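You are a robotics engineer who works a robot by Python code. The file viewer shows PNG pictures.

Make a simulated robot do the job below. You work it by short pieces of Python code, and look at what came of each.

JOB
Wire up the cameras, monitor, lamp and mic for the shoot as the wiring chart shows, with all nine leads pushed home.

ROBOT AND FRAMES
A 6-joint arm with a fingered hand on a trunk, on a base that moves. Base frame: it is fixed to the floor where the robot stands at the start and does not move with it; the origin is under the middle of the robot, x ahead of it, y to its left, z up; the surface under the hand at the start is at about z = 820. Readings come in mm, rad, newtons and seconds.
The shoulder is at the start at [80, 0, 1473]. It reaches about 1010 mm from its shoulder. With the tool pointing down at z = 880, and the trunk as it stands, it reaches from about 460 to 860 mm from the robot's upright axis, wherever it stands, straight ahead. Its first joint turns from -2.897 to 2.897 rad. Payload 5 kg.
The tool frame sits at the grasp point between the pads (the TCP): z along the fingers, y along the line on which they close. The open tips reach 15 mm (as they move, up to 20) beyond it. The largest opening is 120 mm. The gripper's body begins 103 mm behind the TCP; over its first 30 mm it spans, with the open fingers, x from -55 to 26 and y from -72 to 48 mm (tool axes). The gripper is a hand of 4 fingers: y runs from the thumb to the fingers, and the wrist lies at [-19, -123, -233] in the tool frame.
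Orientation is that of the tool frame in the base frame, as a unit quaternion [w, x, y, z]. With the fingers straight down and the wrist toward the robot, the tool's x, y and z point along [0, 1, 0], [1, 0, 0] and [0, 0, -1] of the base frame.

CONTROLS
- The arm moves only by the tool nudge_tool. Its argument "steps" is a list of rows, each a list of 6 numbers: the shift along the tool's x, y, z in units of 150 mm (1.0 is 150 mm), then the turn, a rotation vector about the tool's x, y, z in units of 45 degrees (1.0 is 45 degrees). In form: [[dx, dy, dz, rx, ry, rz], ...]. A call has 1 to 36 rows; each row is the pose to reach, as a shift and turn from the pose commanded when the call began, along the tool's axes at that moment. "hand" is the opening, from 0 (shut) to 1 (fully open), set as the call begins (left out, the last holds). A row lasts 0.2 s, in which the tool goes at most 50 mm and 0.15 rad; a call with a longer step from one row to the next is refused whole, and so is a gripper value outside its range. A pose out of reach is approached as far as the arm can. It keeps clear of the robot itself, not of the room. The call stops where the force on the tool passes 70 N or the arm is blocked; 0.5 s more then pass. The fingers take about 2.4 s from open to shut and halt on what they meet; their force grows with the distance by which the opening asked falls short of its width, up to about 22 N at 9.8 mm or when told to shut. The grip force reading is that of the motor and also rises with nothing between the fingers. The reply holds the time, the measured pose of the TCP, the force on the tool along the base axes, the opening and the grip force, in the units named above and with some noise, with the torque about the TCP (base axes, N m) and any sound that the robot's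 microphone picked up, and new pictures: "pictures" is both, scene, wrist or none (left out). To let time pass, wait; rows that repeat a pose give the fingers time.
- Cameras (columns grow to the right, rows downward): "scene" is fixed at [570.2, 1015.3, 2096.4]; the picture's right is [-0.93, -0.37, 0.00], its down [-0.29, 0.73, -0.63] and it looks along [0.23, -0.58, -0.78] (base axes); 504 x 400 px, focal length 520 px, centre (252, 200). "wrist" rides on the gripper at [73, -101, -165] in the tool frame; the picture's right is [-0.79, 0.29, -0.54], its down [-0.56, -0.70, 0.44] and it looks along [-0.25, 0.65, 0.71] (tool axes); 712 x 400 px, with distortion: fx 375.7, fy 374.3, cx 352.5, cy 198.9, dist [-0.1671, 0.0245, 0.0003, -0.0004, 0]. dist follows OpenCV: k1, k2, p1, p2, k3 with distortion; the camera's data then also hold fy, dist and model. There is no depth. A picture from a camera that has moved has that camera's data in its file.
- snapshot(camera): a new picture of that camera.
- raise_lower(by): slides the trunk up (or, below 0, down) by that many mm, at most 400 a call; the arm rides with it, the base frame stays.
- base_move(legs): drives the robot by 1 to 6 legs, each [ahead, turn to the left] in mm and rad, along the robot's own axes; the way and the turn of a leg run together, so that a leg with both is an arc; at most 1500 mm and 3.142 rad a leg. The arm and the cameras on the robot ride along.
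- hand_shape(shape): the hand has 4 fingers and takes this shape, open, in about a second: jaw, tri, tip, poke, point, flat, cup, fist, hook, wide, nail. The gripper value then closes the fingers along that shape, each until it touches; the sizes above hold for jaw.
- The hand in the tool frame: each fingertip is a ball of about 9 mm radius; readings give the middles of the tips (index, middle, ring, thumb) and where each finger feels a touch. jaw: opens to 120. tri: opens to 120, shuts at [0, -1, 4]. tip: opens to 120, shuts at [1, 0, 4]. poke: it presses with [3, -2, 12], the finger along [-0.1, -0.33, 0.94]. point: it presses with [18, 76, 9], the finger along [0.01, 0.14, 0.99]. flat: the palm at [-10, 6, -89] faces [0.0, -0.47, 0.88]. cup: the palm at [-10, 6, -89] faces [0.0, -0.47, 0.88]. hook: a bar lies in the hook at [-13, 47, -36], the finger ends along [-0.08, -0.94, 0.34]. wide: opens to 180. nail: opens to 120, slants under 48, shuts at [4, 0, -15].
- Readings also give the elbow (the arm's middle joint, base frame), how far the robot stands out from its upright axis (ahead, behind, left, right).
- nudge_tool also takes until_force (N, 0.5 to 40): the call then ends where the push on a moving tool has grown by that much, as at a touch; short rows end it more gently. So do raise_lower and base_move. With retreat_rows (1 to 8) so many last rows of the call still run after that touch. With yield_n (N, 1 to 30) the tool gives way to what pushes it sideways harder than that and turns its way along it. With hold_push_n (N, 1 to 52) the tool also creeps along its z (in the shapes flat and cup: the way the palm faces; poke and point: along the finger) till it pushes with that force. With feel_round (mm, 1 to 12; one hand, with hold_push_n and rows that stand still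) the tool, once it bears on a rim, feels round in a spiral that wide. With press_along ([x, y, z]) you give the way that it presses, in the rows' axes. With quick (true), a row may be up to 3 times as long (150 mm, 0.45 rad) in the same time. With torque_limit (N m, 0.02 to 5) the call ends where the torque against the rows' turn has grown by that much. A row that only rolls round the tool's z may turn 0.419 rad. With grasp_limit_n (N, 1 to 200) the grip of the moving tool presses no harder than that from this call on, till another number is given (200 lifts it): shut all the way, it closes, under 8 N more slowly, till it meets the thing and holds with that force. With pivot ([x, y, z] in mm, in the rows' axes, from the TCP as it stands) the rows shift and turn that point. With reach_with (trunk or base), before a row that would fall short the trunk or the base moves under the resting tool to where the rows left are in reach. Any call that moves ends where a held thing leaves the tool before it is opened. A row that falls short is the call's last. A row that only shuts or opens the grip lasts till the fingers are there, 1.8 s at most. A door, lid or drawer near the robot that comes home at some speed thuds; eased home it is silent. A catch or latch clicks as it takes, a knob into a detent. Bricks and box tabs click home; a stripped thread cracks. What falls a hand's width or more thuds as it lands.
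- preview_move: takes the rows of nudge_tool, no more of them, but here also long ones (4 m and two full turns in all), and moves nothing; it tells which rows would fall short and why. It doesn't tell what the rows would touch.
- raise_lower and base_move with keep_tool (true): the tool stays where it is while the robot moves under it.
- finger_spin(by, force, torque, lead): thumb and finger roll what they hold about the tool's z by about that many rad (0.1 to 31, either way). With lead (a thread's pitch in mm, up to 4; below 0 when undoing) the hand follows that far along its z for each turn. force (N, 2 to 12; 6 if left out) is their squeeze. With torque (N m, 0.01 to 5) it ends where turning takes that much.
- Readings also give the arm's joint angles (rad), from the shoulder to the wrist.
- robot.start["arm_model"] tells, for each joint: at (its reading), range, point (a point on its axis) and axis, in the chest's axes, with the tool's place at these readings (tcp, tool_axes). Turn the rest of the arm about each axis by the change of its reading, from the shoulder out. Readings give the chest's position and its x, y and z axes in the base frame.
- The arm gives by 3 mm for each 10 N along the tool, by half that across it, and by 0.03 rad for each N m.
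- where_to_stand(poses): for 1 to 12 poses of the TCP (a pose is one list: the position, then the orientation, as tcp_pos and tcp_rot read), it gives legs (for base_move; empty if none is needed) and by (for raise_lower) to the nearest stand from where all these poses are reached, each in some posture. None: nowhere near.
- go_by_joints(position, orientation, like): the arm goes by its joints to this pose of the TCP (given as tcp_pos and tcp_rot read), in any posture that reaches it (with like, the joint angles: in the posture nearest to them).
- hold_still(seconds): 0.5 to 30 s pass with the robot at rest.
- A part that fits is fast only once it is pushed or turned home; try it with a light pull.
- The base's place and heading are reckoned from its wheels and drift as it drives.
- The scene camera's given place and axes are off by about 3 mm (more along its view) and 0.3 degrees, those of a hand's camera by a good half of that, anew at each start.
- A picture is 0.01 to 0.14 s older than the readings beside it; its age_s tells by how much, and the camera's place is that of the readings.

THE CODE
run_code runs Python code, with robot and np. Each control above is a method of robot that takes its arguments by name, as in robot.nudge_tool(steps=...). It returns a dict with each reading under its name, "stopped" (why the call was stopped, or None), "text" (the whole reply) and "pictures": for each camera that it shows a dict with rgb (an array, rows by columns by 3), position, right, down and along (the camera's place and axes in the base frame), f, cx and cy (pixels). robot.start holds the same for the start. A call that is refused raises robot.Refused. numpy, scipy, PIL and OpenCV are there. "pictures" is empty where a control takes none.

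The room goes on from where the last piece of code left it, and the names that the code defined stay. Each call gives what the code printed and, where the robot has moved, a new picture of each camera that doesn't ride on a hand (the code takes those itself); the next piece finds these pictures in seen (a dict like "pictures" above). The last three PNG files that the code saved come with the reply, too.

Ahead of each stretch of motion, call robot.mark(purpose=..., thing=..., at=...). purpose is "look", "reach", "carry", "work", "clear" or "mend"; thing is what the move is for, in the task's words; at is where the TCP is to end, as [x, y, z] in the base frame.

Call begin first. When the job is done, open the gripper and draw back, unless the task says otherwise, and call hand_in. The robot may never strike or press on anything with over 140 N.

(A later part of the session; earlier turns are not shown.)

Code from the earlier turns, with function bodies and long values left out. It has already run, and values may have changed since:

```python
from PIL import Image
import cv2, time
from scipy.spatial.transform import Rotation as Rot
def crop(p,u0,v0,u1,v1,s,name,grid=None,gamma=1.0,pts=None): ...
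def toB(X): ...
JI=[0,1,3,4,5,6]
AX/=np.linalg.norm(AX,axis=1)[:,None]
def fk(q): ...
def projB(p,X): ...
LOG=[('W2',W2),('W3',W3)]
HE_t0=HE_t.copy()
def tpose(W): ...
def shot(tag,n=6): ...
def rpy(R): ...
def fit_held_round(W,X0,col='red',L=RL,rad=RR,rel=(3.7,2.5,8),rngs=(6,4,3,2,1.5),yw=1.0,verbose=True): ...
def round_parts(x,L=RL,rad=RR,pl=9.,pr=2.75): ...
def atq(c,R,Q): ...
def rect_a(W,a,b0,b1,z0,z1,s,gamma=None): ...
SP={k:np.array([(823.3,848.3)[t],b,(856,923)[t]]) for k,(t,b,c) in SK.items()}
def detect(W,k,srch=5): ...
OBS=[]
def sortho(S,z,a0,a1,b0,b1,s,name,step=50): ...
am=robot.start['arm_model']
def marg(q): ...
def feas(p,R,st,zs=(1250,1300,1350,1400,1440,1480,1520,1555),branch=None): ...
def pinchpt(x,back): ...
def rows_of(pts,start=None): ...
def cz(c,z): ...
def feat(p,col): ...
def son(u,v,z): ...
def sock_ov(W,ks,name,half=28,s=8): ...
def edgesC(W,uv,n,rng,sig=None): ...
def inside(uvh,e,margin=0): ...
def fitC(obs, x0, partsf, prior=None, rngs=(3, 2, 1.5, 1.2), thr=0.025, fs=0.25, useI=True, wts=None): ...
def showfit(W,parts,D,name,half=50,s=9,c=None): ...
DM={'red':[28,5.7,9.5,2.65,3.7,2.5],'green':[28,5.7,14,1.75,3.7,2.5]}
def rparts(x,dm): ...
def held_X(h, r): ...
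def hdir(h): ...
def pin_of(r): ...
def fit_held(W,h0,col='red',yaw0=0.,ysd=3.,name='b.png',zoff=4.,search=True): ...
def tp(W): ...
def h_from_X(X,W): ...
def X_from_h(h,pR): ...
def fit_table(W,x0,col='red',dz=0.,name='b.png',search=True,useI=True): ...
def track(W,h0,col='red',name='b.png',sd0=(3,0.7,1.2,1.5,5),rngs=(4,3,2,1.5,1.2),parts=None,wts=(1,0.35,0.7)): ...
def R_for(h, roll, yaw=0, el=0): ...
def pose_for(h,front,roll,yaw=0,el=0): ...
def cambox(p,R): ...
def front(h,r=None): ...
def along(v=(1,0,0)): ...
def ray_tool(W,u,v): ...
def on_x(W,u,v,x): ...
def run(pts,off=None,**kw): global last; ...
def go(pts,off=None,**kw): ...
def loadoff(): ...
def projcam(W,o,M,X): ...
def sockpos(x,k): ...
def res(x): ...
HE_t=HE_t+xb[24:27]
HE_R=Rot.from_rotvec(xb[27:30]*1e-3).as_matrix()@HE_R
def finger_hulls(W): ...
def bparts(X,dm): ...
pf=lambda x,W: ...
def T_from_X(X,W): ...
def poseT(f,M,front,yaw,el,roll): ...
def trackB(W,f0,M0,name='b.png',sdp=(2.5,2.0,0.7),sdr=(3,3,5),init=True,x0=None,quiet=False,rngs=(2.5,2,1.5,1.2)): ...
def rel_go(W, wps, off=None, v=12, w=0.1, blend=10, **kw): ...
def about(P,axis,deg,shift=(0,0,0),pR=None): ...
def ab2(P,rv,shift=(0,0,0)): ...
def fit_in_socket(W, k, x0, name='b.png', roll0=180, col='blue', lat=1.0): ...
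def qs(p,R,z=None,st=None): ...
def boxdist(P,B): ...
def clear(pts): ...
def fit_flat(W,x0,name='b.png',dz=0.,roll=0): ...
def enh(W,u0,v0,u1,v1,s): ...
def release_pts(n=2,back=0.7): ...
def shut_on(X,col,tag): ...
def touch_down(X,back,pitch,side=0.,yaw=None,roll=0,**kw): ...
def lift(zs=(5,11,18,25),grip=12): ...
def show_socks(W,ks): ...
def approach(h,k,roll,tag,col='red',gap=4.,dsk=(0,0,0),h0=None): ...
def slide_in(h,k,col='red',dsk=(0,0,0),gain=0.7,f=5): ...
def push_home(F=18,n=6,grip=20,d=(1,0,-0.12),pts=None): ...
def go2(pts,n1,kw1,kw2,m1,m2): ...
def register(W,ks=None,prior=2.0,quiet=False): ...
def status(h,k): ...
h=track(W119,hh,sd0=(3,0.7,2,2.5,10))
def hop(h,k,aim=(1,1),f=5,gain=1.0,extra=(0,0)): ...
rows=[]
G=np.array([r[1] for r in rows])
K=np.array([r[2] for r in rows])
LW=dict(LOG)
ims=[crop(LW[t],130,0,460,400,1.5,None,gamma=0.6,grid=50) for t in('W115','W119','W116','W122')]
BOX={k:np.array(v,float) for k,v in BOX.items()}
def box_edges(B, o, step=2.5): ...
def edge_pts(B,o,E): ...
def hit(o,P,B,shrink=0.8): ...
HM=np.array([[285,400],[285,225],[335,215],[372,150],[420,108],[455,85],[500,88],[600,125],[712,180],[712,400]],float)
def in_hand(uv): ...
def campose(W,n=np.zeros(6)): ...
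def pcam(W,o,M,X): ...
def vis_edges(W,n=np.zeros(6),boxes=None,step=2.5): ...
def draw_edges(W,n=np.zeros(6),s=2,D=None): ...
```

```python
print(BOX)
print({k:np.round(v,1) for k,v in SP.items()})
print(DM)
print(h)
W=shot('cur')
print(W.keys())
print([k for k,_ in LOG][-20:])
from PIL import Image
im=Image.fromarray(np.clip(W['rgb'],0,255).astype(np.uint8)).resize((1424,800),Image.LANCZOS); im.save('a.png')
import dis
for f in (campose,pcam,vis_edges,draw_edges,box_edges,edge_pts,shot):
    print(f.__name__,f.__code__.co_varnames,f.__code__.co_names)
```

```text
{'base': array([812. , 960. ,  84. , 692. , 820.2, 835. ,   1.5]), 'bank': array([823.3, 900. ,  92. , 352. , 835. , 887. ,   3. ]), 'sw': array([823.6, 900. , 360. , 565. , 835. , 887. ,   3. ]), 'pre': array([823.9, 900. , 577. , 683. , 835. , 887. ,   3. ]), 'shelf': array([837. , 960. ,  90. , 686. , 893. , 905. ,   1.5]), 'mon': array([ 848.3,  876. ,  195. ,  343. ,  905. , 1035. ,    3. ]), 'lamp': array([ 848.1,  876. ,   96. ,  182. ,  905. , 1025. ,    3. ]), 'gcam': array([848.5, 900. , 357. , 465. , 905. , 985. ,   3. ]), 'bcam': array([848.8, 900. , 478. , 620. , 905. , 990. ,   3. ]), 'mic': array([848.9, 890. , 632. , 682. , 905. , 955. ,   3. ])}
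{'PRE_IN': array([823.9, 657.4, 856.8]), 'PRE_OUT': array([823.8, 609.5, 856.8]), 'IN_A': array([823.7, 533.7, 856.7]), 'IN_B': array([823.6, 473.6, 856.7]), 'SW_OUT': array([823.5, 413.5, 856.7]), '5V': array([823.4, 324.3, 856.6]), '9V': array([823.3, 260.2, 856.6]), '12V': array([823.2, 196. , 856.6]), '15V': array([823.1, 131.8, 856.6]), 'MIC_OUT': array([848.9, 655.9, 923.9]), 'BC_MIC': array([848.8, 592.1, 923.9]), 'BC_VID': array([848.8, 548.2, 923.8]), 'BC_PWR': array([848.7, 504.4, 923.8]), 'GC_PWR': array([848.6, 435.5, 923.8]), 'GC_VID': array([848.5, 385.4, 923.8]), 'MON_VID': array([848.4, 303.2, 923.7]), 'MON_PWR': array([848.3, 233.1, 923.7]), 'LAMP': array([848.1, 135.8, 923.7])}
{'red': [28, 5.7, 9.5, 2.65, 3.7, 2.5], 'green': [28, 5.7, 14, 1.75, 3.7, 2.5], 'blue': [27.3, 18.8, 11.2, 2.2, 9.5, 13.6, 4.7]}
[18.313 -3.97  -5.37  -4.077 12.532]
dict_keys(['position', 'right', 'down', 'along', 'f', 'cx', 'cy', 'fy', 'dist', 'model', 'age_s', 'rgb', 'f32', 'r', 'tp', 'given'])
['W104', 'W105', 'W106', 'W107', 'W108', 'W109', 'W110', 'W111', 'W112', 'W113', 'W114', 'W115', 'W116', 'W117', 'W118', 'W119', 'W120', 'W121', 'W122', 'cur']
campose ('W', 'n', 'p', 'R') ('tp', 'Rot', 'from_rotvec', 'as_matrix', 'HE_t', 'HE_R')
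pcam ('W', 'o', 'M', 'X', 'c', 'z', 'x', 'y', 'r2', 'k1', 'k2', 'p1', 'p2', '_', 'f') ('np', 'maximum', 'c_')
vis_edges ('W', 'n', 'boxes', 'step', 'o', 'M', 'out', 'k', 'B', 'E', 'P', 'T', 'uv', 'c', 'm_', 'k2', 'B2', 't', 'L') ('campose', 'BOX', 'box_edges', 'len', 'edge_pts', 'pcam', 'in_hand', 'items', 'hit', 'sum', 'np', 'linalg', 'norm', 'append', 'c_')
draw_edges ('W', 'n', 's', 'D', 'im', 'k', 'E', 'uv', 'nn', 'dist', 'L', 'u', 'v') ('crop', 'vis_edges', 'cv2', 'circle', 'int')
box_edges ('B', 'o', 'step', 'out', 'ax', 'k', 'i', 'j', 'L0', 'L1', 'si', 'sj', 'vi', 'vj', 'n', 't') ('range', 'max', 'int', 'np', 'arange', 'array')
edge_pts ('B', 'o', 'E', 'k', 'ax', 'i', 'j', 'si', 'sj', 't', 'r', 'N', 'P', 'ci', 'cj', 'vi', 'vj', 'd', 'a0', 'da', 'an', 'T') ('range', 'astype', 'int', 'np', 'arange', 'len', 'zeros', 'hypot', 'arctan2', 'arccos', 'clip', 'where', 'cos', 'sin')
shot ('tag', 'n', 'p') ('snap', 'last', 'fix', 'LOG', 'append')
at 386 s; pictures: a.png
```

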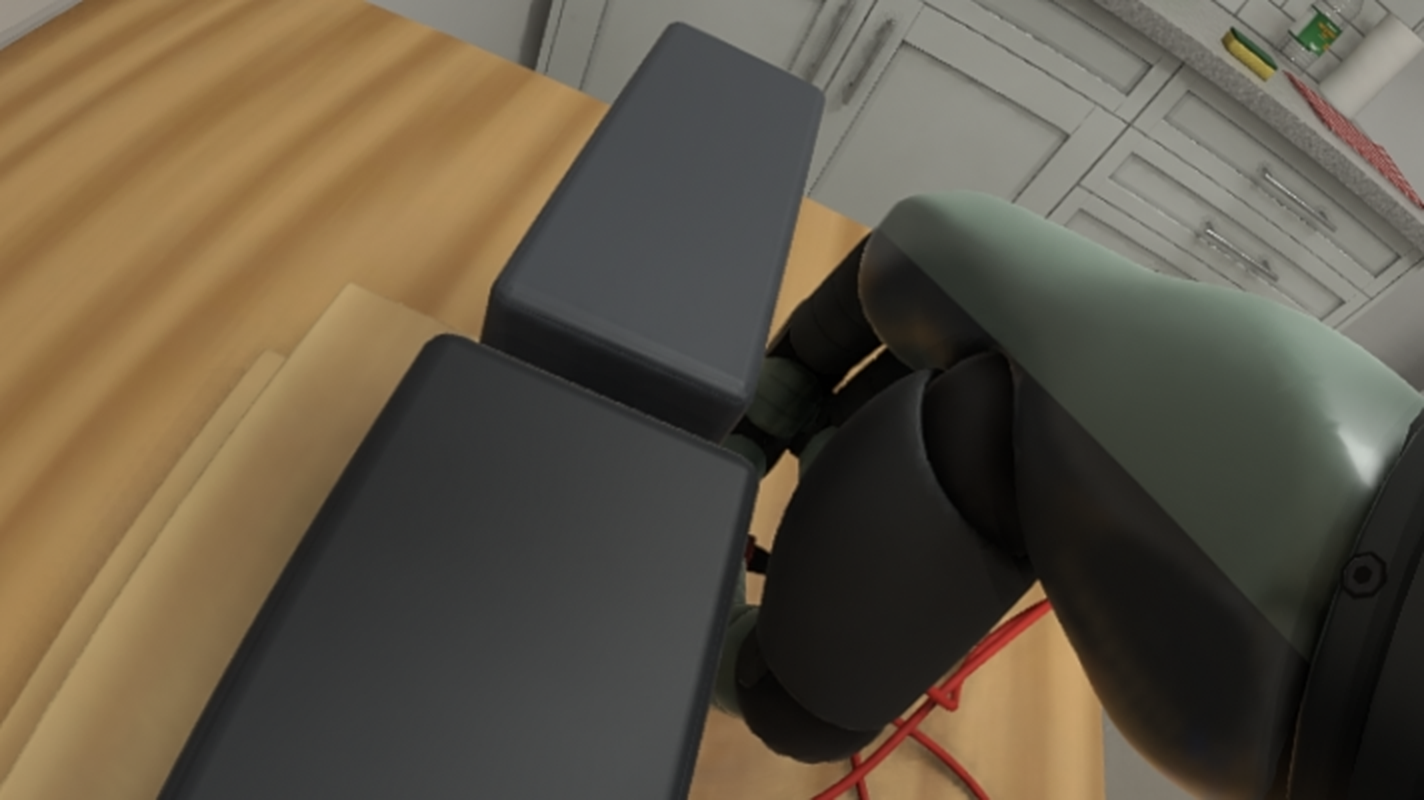

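```python
LW=dict(LOG)
ims=[]
for k in ['W114','W115','W116','W117','W118','W119','W120','W121','W122']:
    Wk=LW[k]; p,R=tp(Wk)
    print(k,np.round(p,1),np.round(rpy(R),1) if True else '', np.round(front(h,Wk['r']),1) if False else '')
    a=np.clip((Wk['f32']/255.)**0.6*255,0,255).astype(np.uint8) if Wk['f32'].max()>2 else np.clip(Wk['f32']**0.6*255,0,255).astype(np.uint8)
    ims.append(a)
g=np.vstack([np.hstack(ims[0:3]),np.hstack(ims[3:6]),np.hstack(ims[6:9])])
Image.fromarray(g).save('a.png')
for k in ['W115','W116','W117','W118','W119','W120','W121','W122','cur']:
    print(k,np.round(X_from_h(h,tp(LW[k])),2))
```

```text
W114 [600.6 318.2 813. ] [74.5 15.9 -1.5] 
W115 [793.  134.3 914.9] [-7.2 15.6  0.1] 
W116 [814.5 134.  909.5] [-5.4 13.2  0. ] 
W117 [820.  131.1 911.3] [-5.5 13.2  0. ] 
W118 [824.4 135.9 907.8] [-5.6 13.   0.1] 
W119 [799.3 134.2 910.8] [-5.5 13.2  0. ] 
W120 [822.3 134.3 913.5] [-4.1 12.5  0. ] 
W121 [824.4 135.1 916.4] [-4.1 12.3  0.1] 
W122 [824.5 133.9 916. ] [-4.2 12.4  0. ] 
W115 [809.53 136.18 925.01  -3.13   3.08]
W116 [831.46 136.37 918.91  -1.37   0.65]
W117 [836.94 133.44 920.72  -1.38   0.7 ]
W118 [841.33 138.26 917.17  -1.48   0.52]
W119 [816.24 136.56 920.2   -1.4    0.63]
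W120 [839.22 137.06 922.7    0.    -0.05]
W121 [841.4  137.87 925.56   0.02  -0.2 ]
W122 [841.44 136.58 925.18  -0.17  -0.14]
cur [841.44 136.58 925.18  -0.17  -0.14]
at 386 s; pictures: none, as the robot has not moved
```

View /tmp/a.png

```text
The path /tmp/a.png does not exist. Please provide a valid path.
```

```python
import os; print(os.getcwd())
Image.fromarray(g).resize((1602,900),Image.LANCZOS).save('c.png')
for k,n in (('W115','a.png'),('W119','b.png')):
    Wk=LW[k]
    uv=projB(Wk,np.array([SP['LAMP']]))[0]; print(uv)
    crop(Wk,int(uv[0])-50,int(uv[1])-50,int(uv[0])+70,int(uv[1])+70,8,n,gamma=0.55)
```

```text
/workdir/runs/start0
[253.596 234.517]
[268.561 230.691]
at 386 s; pictures: c.png, a.png, b.png
```

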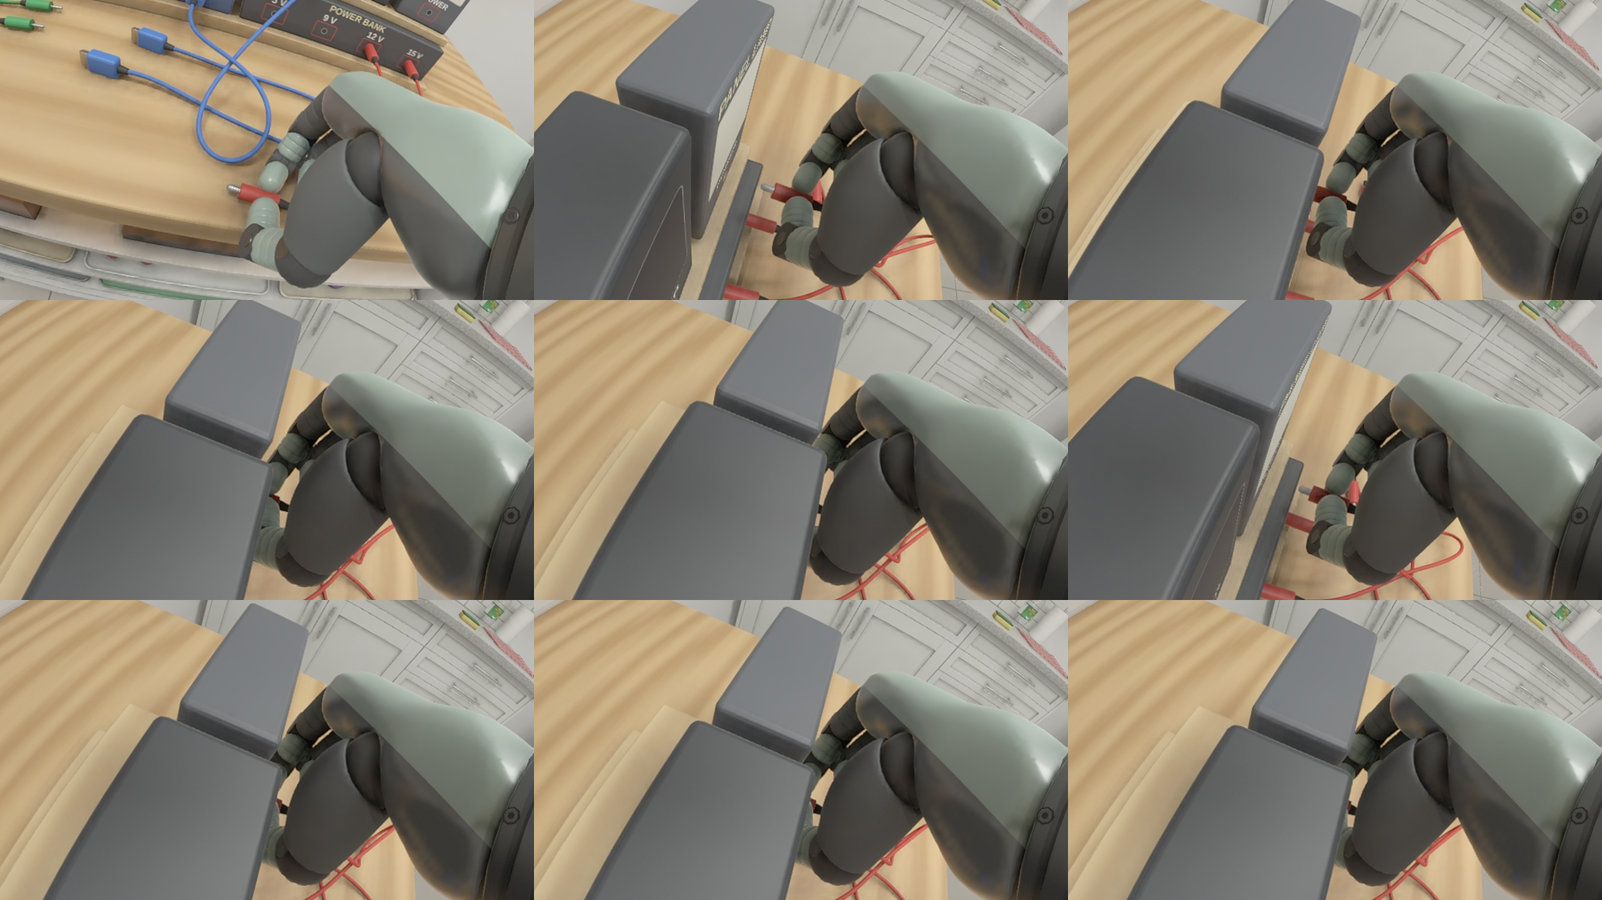

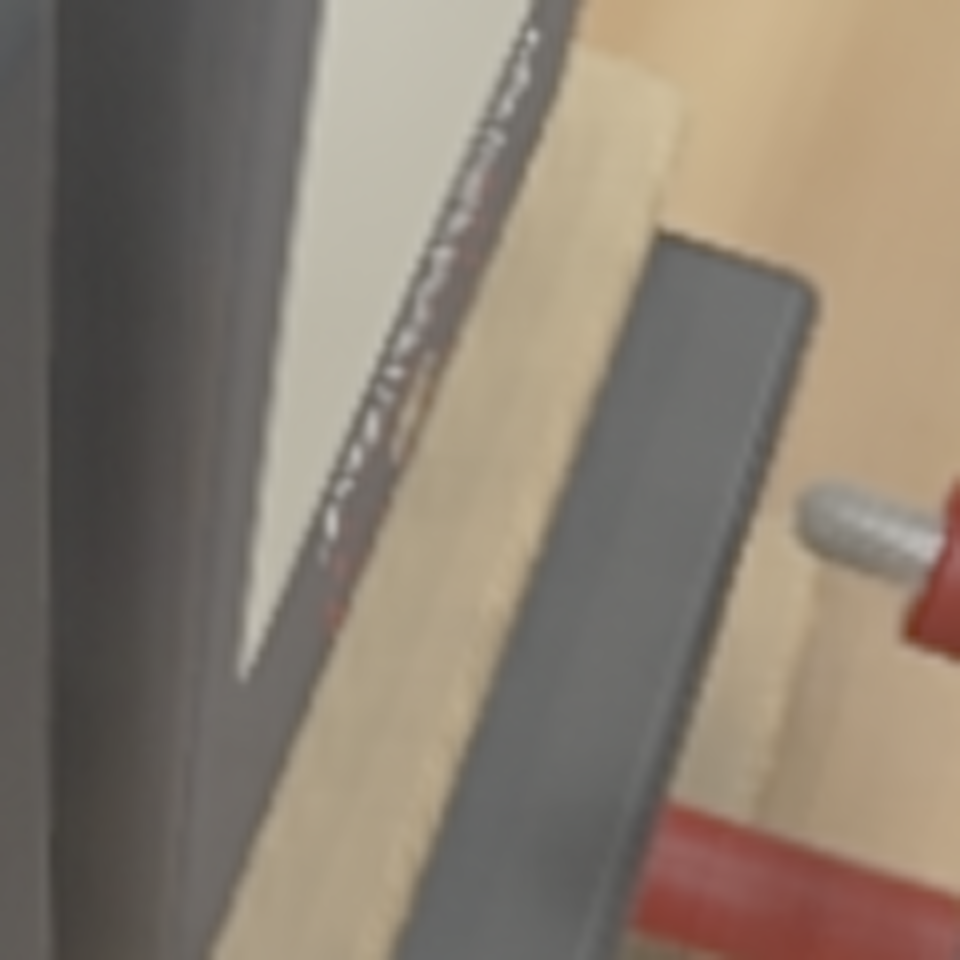

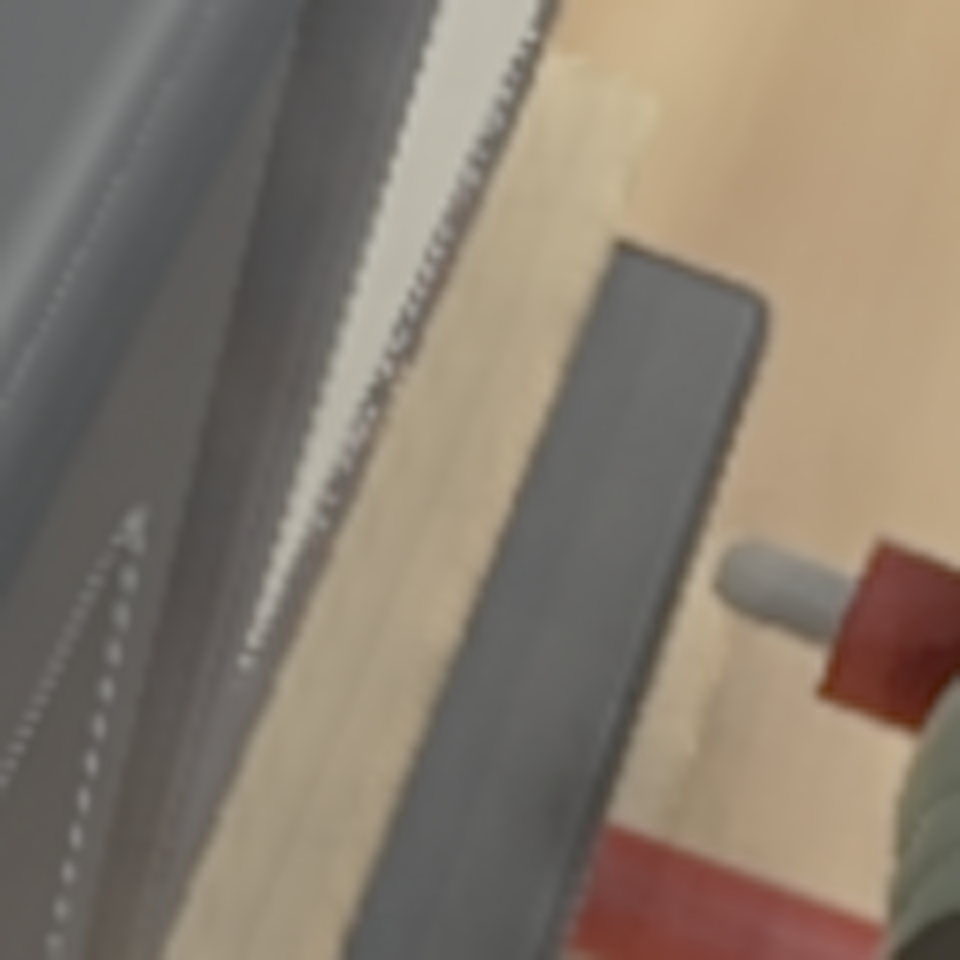

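```python
print(type(OBS),len(OBS))
o0=OBS[0] if isinstance(OBS,list) else list(OBS.items())[0]
print([type(x) for x in o0], [ (x if not isinstance(x,dict) else 'dict') for x in o0])
print(HE_t,HE_R)
print(len(LOG))
for k,Wk in LOG:
    try:
        p,R=tp(Wk); o,M=campose(Wk)
        print(k,np.round(o,0),np.round(M[:,2] if True else 0,2),end=' | ')
    except Exception as e: print(k,'err',end=' | ')
import dis
dis.dis(campose)
```

```text
<class 'list'> 147
[<class 'str'>, <class 'dict'>, <class 'str'>, <class 'dict'>] ['W3', 'dict', '5V', 'dict']
[  73.029 -106.237 -167.802] [[-0.792 -0.556 -0.252]
 [ 0.286 -0.703  0.651]
 [-0.539  0.444  0.716]]
128
W2 [ 740.  225. 1355.] [ 0.66 -0.22 -0.72] | W3 [584. 492. 991.] [ 0.56 -0.76 -0.32] | W4 [683. 472. 934.] [ 0.52 -0.76 -0.39] | W5 [682. 472. 934.] [ 0.52 -0.76 -0.39] | W6 [680. 469. 918.] [ 0.52 -0.76 -0.39] | W7 [680. 471. 920.] [ 0.52 -0.76 -0.39] | W8 [663. 440. 986.] [ 0.58 -0.61 -0.55] | W9 [664. 439. 987.] [ 0.58 -0.61 -0.55] | W10 [650. 449. 908.] [ 0.61 -0.69 -0.39] | W11 [655. 449. 907.] [ 0.61 -0.69 -0.39] | W12 [656. 447. 908.] [ 0.62 -0.69 -0.38] | W13 [633. 471. 917.] [ 0.52 -0.76 -0.39] | W14 [ 507.  274. 1055.] [ 0.62  0.19 -0.76] | W15 [ 485.  275. 1025.] [ 0.62  0.19 -0.76] | W16 [ 472.  272. 1028.] [ 0.63  0.19 -0.76] | W17 [ 456.  265. 1024.] [ 0.62  0.19 -0.76] | W18 [ 574.  290. 1023.] [ 0.61  0.23 -0.76] | W19 [ 537.  287. 1016.] [ 0.62  0.2  -0.76] | W20 [ 542.  289. 1013.] [ 0.62  0.2  -0.76] | W21 [ 542.  289. 1014.] [ 0.61  0.19 -0.77] | W22 [ 527.  285. 1014.] [ 0.62  0.19 -0.76] | W23 [ 569.  294. 1015.] [ 0.62  0.21 -0.76] | W24 [542. 282. 977.] [ 0.76  0.26 -0.6 ] | W25 [542. 281. 977.] [ 0.76  0.26 -0.6 ] | W26 [553. 285. 987.] [ 0.71  0.24 -0.66] | W27 [ 578.  291. 1004.] [ 0.59  0.21 -0.78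] | W28 [578. 292. 999.] [ 0.61  0.21 -0.77] | W29 [783. 217. 996.] [-0.46  0.69 -0.56] | W30 [ 772.  212. 1010.] [-0.42  0.69 -0.59] | W30 [ 427.  238. 1429.] [ 0.95  0.13 -0.27] | W31 [ 704. -159. 1043.] [ 0.19  0.17 -0.97] | W32 [ 681. -167. 1070.] [ 0.19  0.16 -0.97] | W33 [ 591.  368. 1029.] [ 0.65  0.01 -0.76] | W34 [ 613.  374. 1002.] [ 0.65 -0.06 -0.76] | W35 [ 537.  352. 1003.] [ 0.65 -0.   -0.76] | W36 [ 608.  343. 1040.] [ 0.38  0.05 -0.92] | W37 [ 603.  340. 1036.] [ 0.38  0.05 -0.92] | W38 [ 589.  340. 1035.] [ 0.38  0.05 -0.92] | W39 [ 598.  341. 1038.] [ 0.38  0.05 -0.92] | W40 [ 589.  342. 1035.] [ 0.38  0.05 -0.92] | W41 [ 600.  332. 1058.] [ 0.41  0.06 -0.91] | W42 [ 598.  333. 1051.] [ 0.41  0.06 -0.91] | W43 [ 587.  333. 1050.] [ 0.41  0.06 -0.91] | W44 [ 581.  333. 1044.] [ 0.41  0.06 -0.91] | W45 [ 583.  324. 1048.] [ 0.46  0.13 -0.88] | W46 [ 568.  321. 1041.] [ 0.46  0.13 -0.88] | W47 [ 542.  315. 1035.] [ 0.66  0.17 -0.73] | W48 [ 605.  327. 1051.] [ 0.39  0.12 -0.91] | W49 [ 586.  324. 1047.] [ 0.39  0.12 -0.91] | W50 [ 584.  320. 1046.] [ 0.39  0.13 -0.91] | W51 [635. 479. 932.] [ 0.51 -0.79 -0.33] | W52 [600. 472. 895.] [ 0.54 -0.77 -0.33] | W53 [603. 469. 888.] [ 0.58 -0.75 -0.32] | W54 [602. 467. 921.] [ 0.57 -0.75 -0.33] | W55 [482. 152. 958.] [ 0.74  0.46 -0.49] | W56 [482. 153. 958.] [ 0.74  0.46 -0.49] | W56b [482. 153. 958.] [ 0.74  0.46 -0.49] | W57 [ 769.  211. 1028.] [-0.66  0.   -0.75] | W58 [768. 202. 996.] [-0.65  0.02 -0.76] | W59 [768. 202. 997.] [-0.65  0.02 -0.76] | W60 [ 767.  200. 1013.] [-0.65  0.02 -0.76] | W60b [ 767.  200. 1013.] [-0.65  0.02 -0.76] | W61 [ 768.  202. 1024.] [-0.65  0.02 -0.76] | W62 [ 774.   50. 1165.] [-0.41 -0.51 -0.76] | W63 [ 696.  184. 1450.] [ 0.09 -0.7  -0.71] | W64 [ 784.  238. 1037.] [-0.02 -0.65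 -0.76] | W65 [ 830.  171. 1054.] [-0.1  -0.35 -0.93] | W66 [ 837.  171. 1052.] [-0.1  -0.35 -0.93] | W67 [ 840.  168. 1052.] [-0.1  -0.35 -0.93] | W68 [ 846.  170. 1050.] [-0.11 -0.35 -0.93] | W69 [ 536.  227. 1078.] [ 0.58  0.39 -0.72] | W70 [ 544.  240. 1024.] [ 0.54  0.45 -0.71] | W71 [ 542.  237. 1011.] [ 0.55  0.44 -0.71] | W72 [ 541.  239. 1011.] [ 0.55  0.44 -0.71] | W73 [ 539.  238. 1011.] [ 0.55  0.44 -0.71] | W74 [ 540.  240. 1036.] [ 0.55  0.44 -0.71] | W75 [ 432.  334. 1083.] [ 0.49  0.49 -0.72] | W76 [ 739.  125. 1037.] [ 0.25  0.69 -0.68] | W77 [ 766.  126. 1037.] [ 0.23  0.68 -0.7 ] | W78 [ 773.  125. 1033.] [ 0.22  0.69 -0.69] | W78b [ 773.  125. 1033.] [ 0.22  0.69 -0.69] | W79 [ 793.  125. 1044.] [ 0.1   0.7  -0.71] | W80 [ 801.  111. 1030.] [ 0.12  0.74 -0.66] | W81 [ 800.  113. 1035.] [ 0.11  0.73 -0.68] | W82 [ 783.  120. 1035.] [ 0.17  0.71 -0.68] | W83 [ 785.  120. 1034.] [ 0.17  0.72 -0.68] | W84 [ 786.  120. 1034.] [ 0.17  0.72 -0.68] | W85 [ 782.  120. 1034.] [ 0.18  0.71 -0.68] | W86 [ 754.  128. 1027.] [ 0.26  0.71 -0.65] | W87 [ 753.  122. 1028.] [ 0.26  0.71 -0.65] | W88 [ 763.  120. 1028.] [ 0.26  0.71 -0.65] | W89 [ 824.   57. 1074.] [-0.56 -0.33 -0.76] | W90 [ 804.   45. 1000.] [-0.56 -0.33 -0.76] | W91 [814.  36. 995.] [-0.61 -0.24 -0.76] | W92 [ 813.   36. 1024.] [-0.61 -0.24 -0.76] | W93 [ 772.  517. 1043.] [ 0.02 -0.64 -0.77] | W94 [ 809.  521. 1030.] [ 0.01 -0.65 -0.76] | W95 [ 813.  519. 1028.] [ 0.01 -0.65 -0.76] | W96 [ 808.  520. 1029.] [ 0.03 -0.65 -0.76] | W97 [ 799.  516. 1030.] [ 0.09 -0.64 -0.76] | W98 [ 770.  516. 1027.] [ 0.21 -0.65 -0.73] | W99 [ 783.  518. 1025.] [ 0.16 -0.66 -0.73] | W99b [ 783.  518. 1025.] [ 0.16 -0.66 -0.73] | W100 [ 814.  521. 1026.] [ 0.03 -0.67 -0.74] | W101 [ 817.  521. 1025.] [ 0.03 -0.67 -0.74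] | W102 [ 540.  642. 1023.] [ 0.65 -0.09 -0.75] | W103 [ 542.  637. 1006.] [ 0.65 -0.1  -0.76] | W103b [ 542.  637. 1006.] [ 0.65 -0.1  -0.76] | W104 [ 514.  652. 1004.] [ 0.64 -0.14 -0.76] | W105 [522. 643. 997.] [ 0.64 -0.1  -0.76] | W106 [ 774.  299. 1039.] [-0.01 -0.66 -0.75] | W107 [ 806.  300. 1029.] [-0.02 -0.65 -0.76] | W108 [ 817.  300. 1031.] [-0.02 -0.65 -0.76] | W109 [ 820.  299. 1029.] [-0.02 -0.65 -0.76] | W110 [ 823.  299. 1028.] [-0.03 -0.65 -0.76] | W111 [ 823.  299. 1030.] [-0.02 -0.65 -0.76] | W112 [ 832.  300. 1031.] [-0.02 -0.65 -0.76] | W113 [ 503.  376. 1026.] [ 0.61 -0.23 -0.76] | W114 [500. 371. 992.] [ 0.63 -0.22 -0.74] | W115 [ 831.  236. 1096.] [-0.13 -0.64 -0.76] | W116 [ 857.  237. 1090.] [-0.14 -0.64 -0.75] | W117 [ 863.  234. 1091.] [-0.14 -0.64 -0.75] | W118 [ 868.  238. 1088.] [-0.15 -0.64 -0.75] | W119 [ 842.  237. 1091.] [-0.14 -0.64 -0.75] | W120 [ 865.  238. 1093.] [-0.14 -0.64 -0.75] | W121 [ 867.  238. 1096.] [-0.14 -0.64 -0.75] | W122 [ 868.  237. 1096.] [-0.14 -0.64 -0.75] | cur [ 868.  237. 1096.] [-0.14 -0.64 -0.75] |  34           RESUME                   0

 35           LOAD_GLOBAL              1 (tp + NULL)
              LOAD_FAST                0 (W)
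              CALL                     1
              UNPACK_SEQUENCE          2
              STORE_FAST_STORE_FAST   35 (p, R)
              LOAD_GLOBAL              2 (Rot)
              LOAD_ATTR                5 (from_rotvec + NULL|self)
              LOAD_FAST                1 (n)
              LOAD_CONST               1 (3)
              LOAD_CONST               0 (None)
              BINARY_SLICE
              LOAD_CONST               2 (0.001)
              BINARY_OP                5 (*)
              CALL                     1
              LOAD_ATTR                7 (as_matrix + NULL|self)
              CALL                     0
              LOAD_FAST                3 (R)
              BINARY_OP                4 (@)
              STORE_FAST_LOAD_FAST    50 (R, p)
              LOAD_FAST                1 (n)
              LOAD_CONST               0 (None)
              LOAD_CONST               1 (3)
              BINARY_SLICE
              BINARY_OP                0 (+)
              LOAD_FAST                3 (R)
              LOAD_GLOBAL              8 (HE_t)
              BINARY_OP                4 (@)
              BINARY_OP                0 (+)
              LOAD_FAST                3 (R)
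              LOAD_GLOBAL             10 (HE_R)
              BINARY_OP                4 (@)
              BUILD_TUPLE              2
              RETURN_VALUE
at 386 s; pictures: none, as the robot has not moved
```

```python
import cv2
from scipy.spatial.transform import Rotation as Rot
from scipy.ndimage import map_coordinates, gaussian_filter
BX={'base':[812,960,84,692,820.2,835,1.5],'bank':[823.3,900,92,360,835,887,3],'sw':[823.6,900,372,575,835,887,3],'pre':[823.9,900,585,683,835,887,3],
    'shelf':[837,950,88,686,893,905,1.5],'mon':[848.3,885,195,343,905,1041,3],'lamp':[848.1,885,96,182,905,1031,3],'gcam':[848.5,900,357,465,905,1000,3],'bcam':[848.8,900,478,620,905,990,3],'mic':[848.9,890,632,682,905,955,3]}
BX={k:np.array(v,float) for k,v in BX.items()}
def e_list(B,o,step=2.5):
    # rows: ax,i,j,si,sj,t(frac),kind(1 silhouette,0 crease)
    out=[]
    for ax in range(3):
        i,j=[x for x in range(3) if x!=ax]
        L=B[2*ax+1]-B[2*ax]-2*B[6]-2
        if L<2: continue
        n=max(2,int(L/step)); t=(np.arange(n)+.5)/n
        for si in(-1,1):
            for sj in(-1,1):
                vi=si*(o[i]-B[2*i+(si>0)])>0; vj=sj*(o[j]-B[2*j+(sj>0)])>0
                if not(vi or vj): continue
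                if ax!=2 and j==2 and sj<0 and not vi: continue
                out.append(np.c_[np.full(n,ax),np.full(n,i),np.full(n,j),np.full(n,si),np.full(n,sj),B[2*ax]+B[6]+1+t*L,np.full(n,0 if (vi and vj) else 1),np.full(n,1 if vi else 0)])
    return np.vstack(out)
def e_pts(B,o,E):
    ax,i,j,si,sj=[E[:,c].astype(int) for c in range(5)]; r=B[6]; n=len(E); ar=np.arange(n)
    ci=B[2*i+(si>0)]-si*r; cj=B[2*j+(sj>0)]-sj*r
    di=si*(o[i]-ci); dj=sj*(o[j]-cj); d=np.hypot(di,dj); a0=np.arctan2(dj,di); da=np.arccos(np.clip(r/d,-1,1))
    an=np.where(E[:,6]==0,np.pi/4,np.where(E[:,7]==1,a0+da,a0-da))
    an=np.clip((an+np.pi)%(2*np.pi)-np.pi,0,np.pi/2)
    P=np.zeros((n,3)); P[ar,ax]=E[:,5]; P[ar,i]=ci+si*r*np.cos(an); P[ar,j]=cj+sj*r*np.sin(an)
    T=np.zeros((n,3)); T[ar,ax]=1
    return P,T
def rayhit(o,P,B,sh=0.6):
    lo=B[[0,2,4]]+sh; hi=B[[1,3,5]]-sh; d=P-o; d=np.where(np.abs(d)<1e-9,1e-9,d)
    t1=(lo-o)/d; t2=(hi-o)/d; tn=np.minimum(t1,t2).max(1); tf=np.maximum(t1,t2).min(1)
    return (tn<tf)&(tn<0.995)&(tf>0)
def v_edges(W,n=np.zeros(6),boxes=None,step=2.5):
    o,M=campose(W,n); out=[]
    for k in (boxes or BX):
        B=BX[k]; E=e_list(B,o,step); P,T=e_pts(B,o,E)
        c=(P-o)@M; m_=(c[:,2]>25)&(np.hypot(c[:,0],c[:,1])<1.35*c[:,2])
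        E,P,T=E[m_],P[m_],T[m_]
        if not len(E): continue
        uv=pcam(W,o,M,P)[:,:2]
        m_=(uv[:,0]>8)&(uv[:,0]<704)&(uv[:,1]>8)&(uv[:,1]<392)&~in_hand(uv)
        for k2,B2 in BX.items():
            if k2!=k: m_&=~rayhit(o,P,B2,-0.5)|((np.abs(P[:,2]-B2[5])<3.5)&~rayhit(o,P+[0,0,2.5],B2,0))
        if m_.sum()==0: continue
        E,P,T,uv=E[m_],P[m_],T[m_],uv[m_]
        t=pcam(W,o,M,P+T*0.5)[:,:2]-uv; L=np.linalg.norm(t,axis=1); nn=np.c_[-t[:,1],t[:,0]]/L[:,None]
        out.append((k,E,uv,nn,np.linalg.norm(P-o,axis=1)))
    return out
def d_edges(W,n=np.zeros(6),s=2,D=None,gamma=0.6):
    a=np.clip(W['f32']/(255. if W['f32'].max()>2 else 1),0,1)**gamma*255
    im=cv2.resize(a.astype(np.uint8),None,fx=s,fy=s,interpolation=cv2.INTER_CUBIC)
    for k,E,uv,nn,dist in v_edges(W,n):
        for (u,v),e in zip(uv,E): cv2.circle(im,(int((u+.5)*s),int((v+.5)*s)),1,(255,0,0) if e[6] else (0,255,255),-1)
    return im
print(pcam(LW['W115'],*campose(LW['W115']),np.array([SP['LAMP']])))
Image.fromarray(d_edges(LW['W115'])).save('a.png');Image.fromarray(d_edges(LW['W106'])).save('b.png');Image.fromarray(d_edges(LW['W64'])).save('c.png')
```

```text
(array([[253.596, 234.517]]), array([[-51.441,  18.592, 192.889]]))
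Traceback (most recent call last):
  File "code200", line 59, in <module>
    Image.fromarray(d_edges(LW['W115'])).save('a.png');Image.fromarray(d_edges(LW['W106'])).save('b.png');Image.fromarray(d_edges(LW['W64'])).save('c.png')
                    ~~~~~~~^^^^^^^^^^^^
  File "code200", line 55, in d_edges
    for k,E,uv,nn,dist in v_edges(W,n):
                          ~~~~~~~^^^^^
  File "code200", line 43, in v_edges
    uv=pcam(W,o,M,P)[:,:2]
       ~~~~~~~~~~~~~^^^^^^
TypeError: tuple indices must be integers or slices, not tuple
at 386 s; pictures: none, as the robot has not moved
```

```python
def pc(W,o,M,P): return pcam(W,o,M,P)[0]
def v_edges(W,n=np.zeros(6),boxes=None,step=2.5):
    o,M=campose(W,n); out=[]
    for k in (boxes or BX):
        B=BX[k]; E=e_list(B,o,step); P,T=e_pts(B,o,E)
        c=(P-o)@M; m_=(c[:,2]>25)&(np.hypot(c[:,0],c[:,1])<1.35*c[:,2])
        E,P,T=E[m_],P[m_],T[m_]
        if not len(E): continue
        uv=pc(W,o,M,P)
        m_=(uv[:,0]>8)&(uv[:,0]<704)&(uv[:,1]>8)&(uv[:,1]<392)&~in_hand(uv)
        for k2,B2 in BX.items():
            if k2!=k: m_&=~rayhit(o,P,B2,-0.5)|((np.abs(P[:,2]-B2[5])<3.5)&~rayhit(o,P+[0,0,2.5],B2,0))
        if m_.sum()==0: continue
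        E,P,T,uv=E[m_],P[m_],T[m_],uv[m_]
        t=pc(W,o,M,P+T*0.5)-uv; L=np.linalg.norm(t,axis=1); nn=np.c_[-t[:,1],t[:,0]]/L[:,None]
        out.append((k,E,uv,nn,np.linalg.norm(P-o,axis=1)))
    return out
Image.fromarray(d_edges(LW['W115'])).save('a.png');Image.fromarray(d_edges(LW['W106'])).save('b.png');Image.fromarray(d_edges(LW['W64'])).save('c.png')
```

```text
at 386 s; pictures: a.png, b.png, c.png
```

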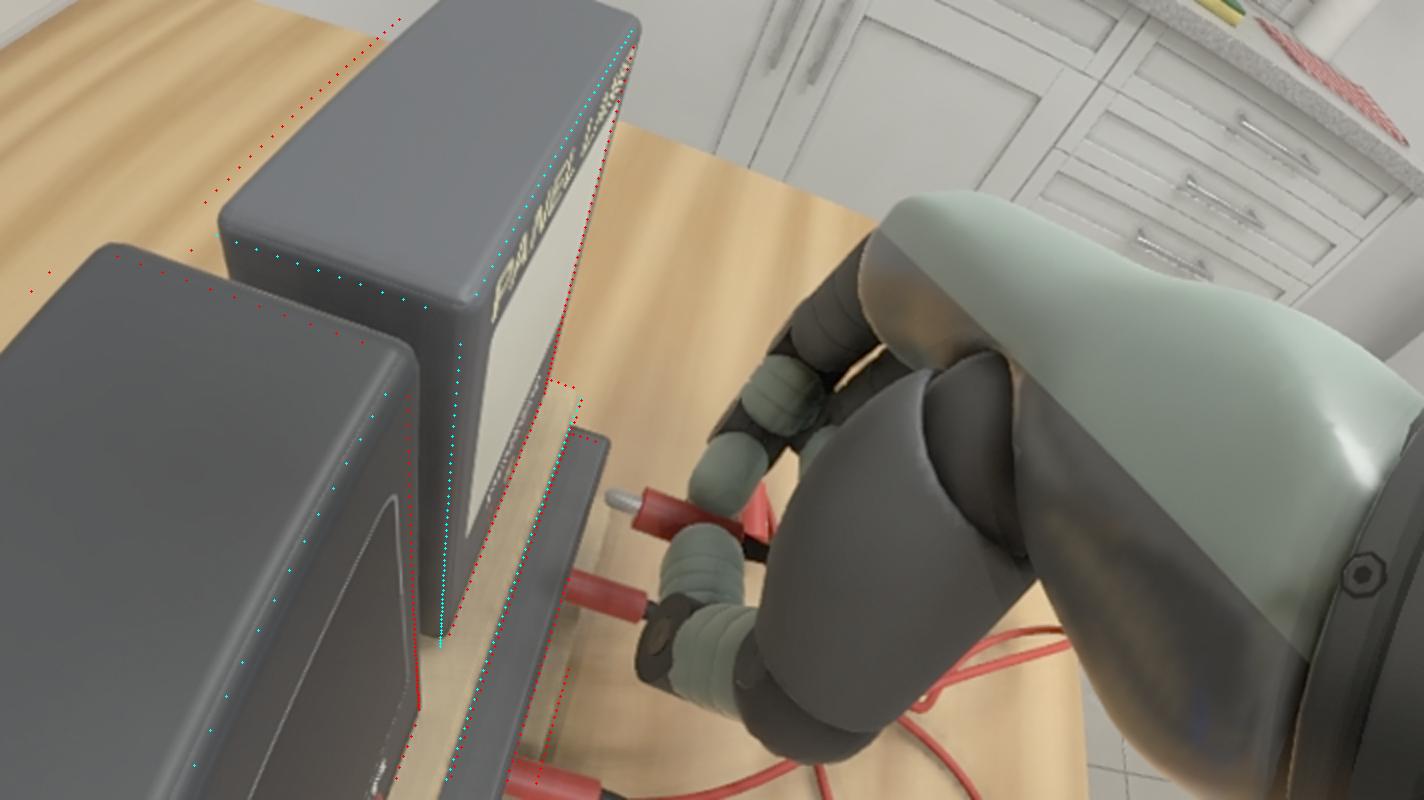

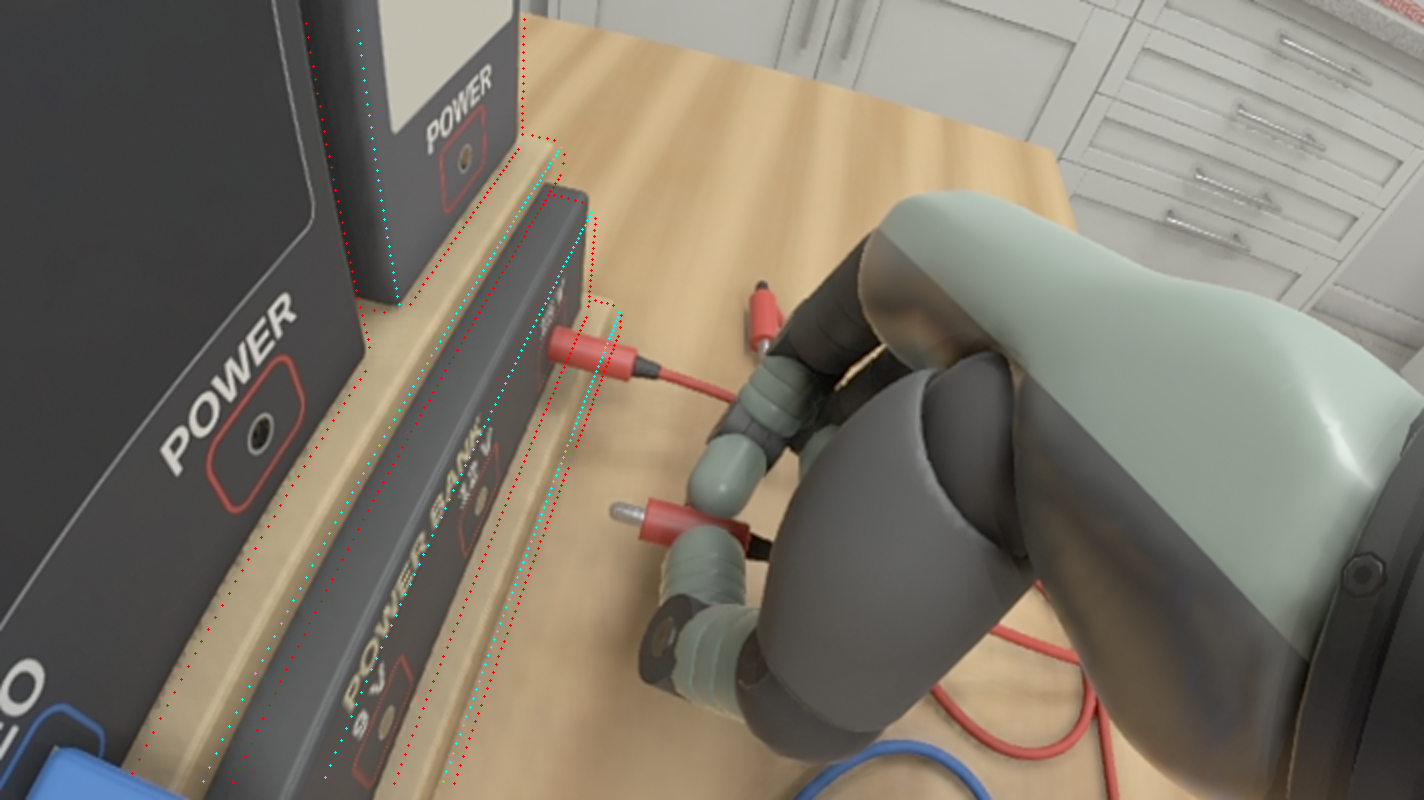

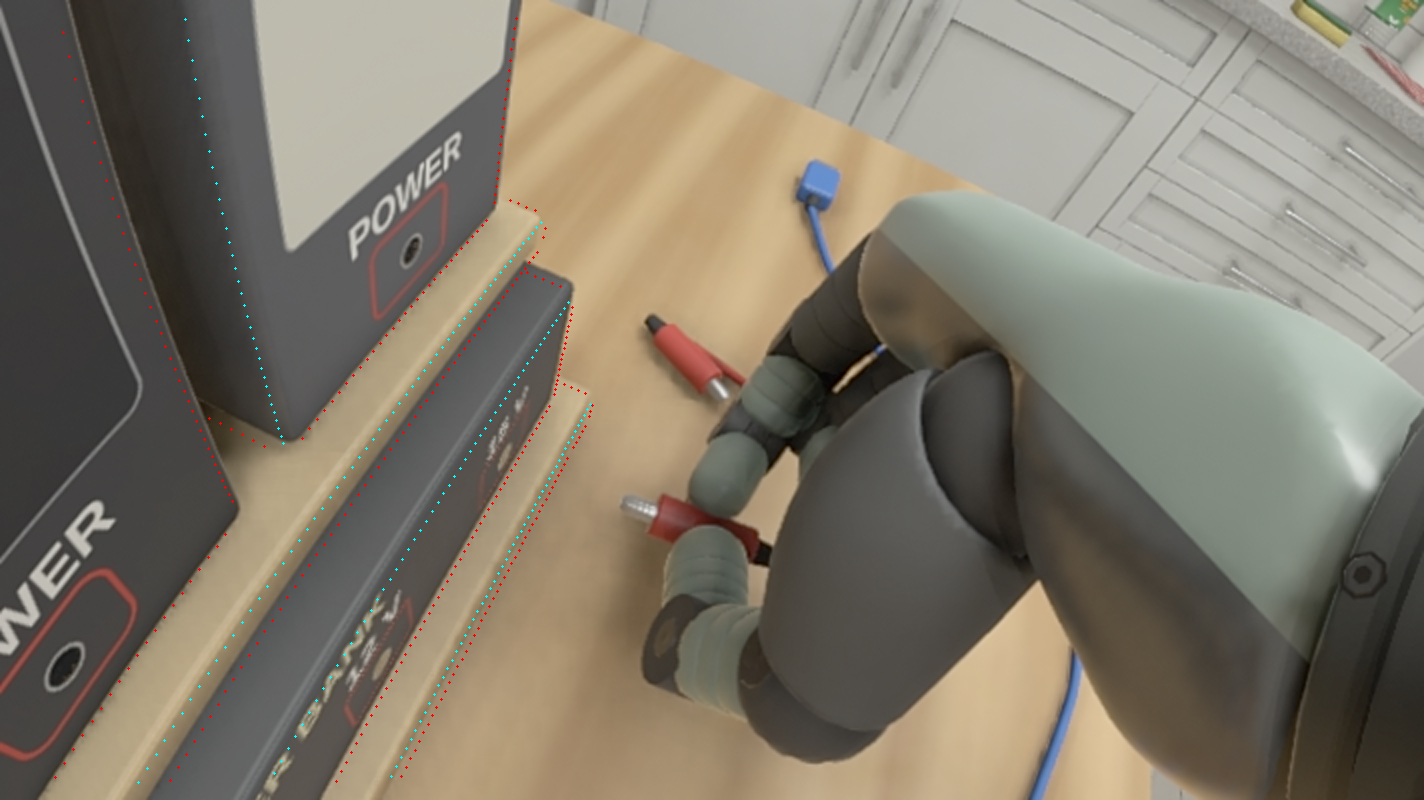

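```python
def cr(W,u0,v0,w,hh,s,gamma=0.6):
    a=np.clip(W['f32']/(255. if W['f32'].max()>2 else 1),0,1)**gamma*255
    return cv2.resize(a[v0:v0+hh,u0:u0+w].astype(np.uint8),None,fx=s,fy=s,interpolation=cv2.INTER_CUBIC)
ks=['W58','W60','W64','W103','W106','W114','W115','W119']
t=[cr(LW[k],295,230,50,45,8) for k in ks]
Image.fromarray(np.vstack([np.hstack(t[:4]),np.hstack(t[4:])])).save('a.png')
```

```text
at 386 s; pictures: a.png
```

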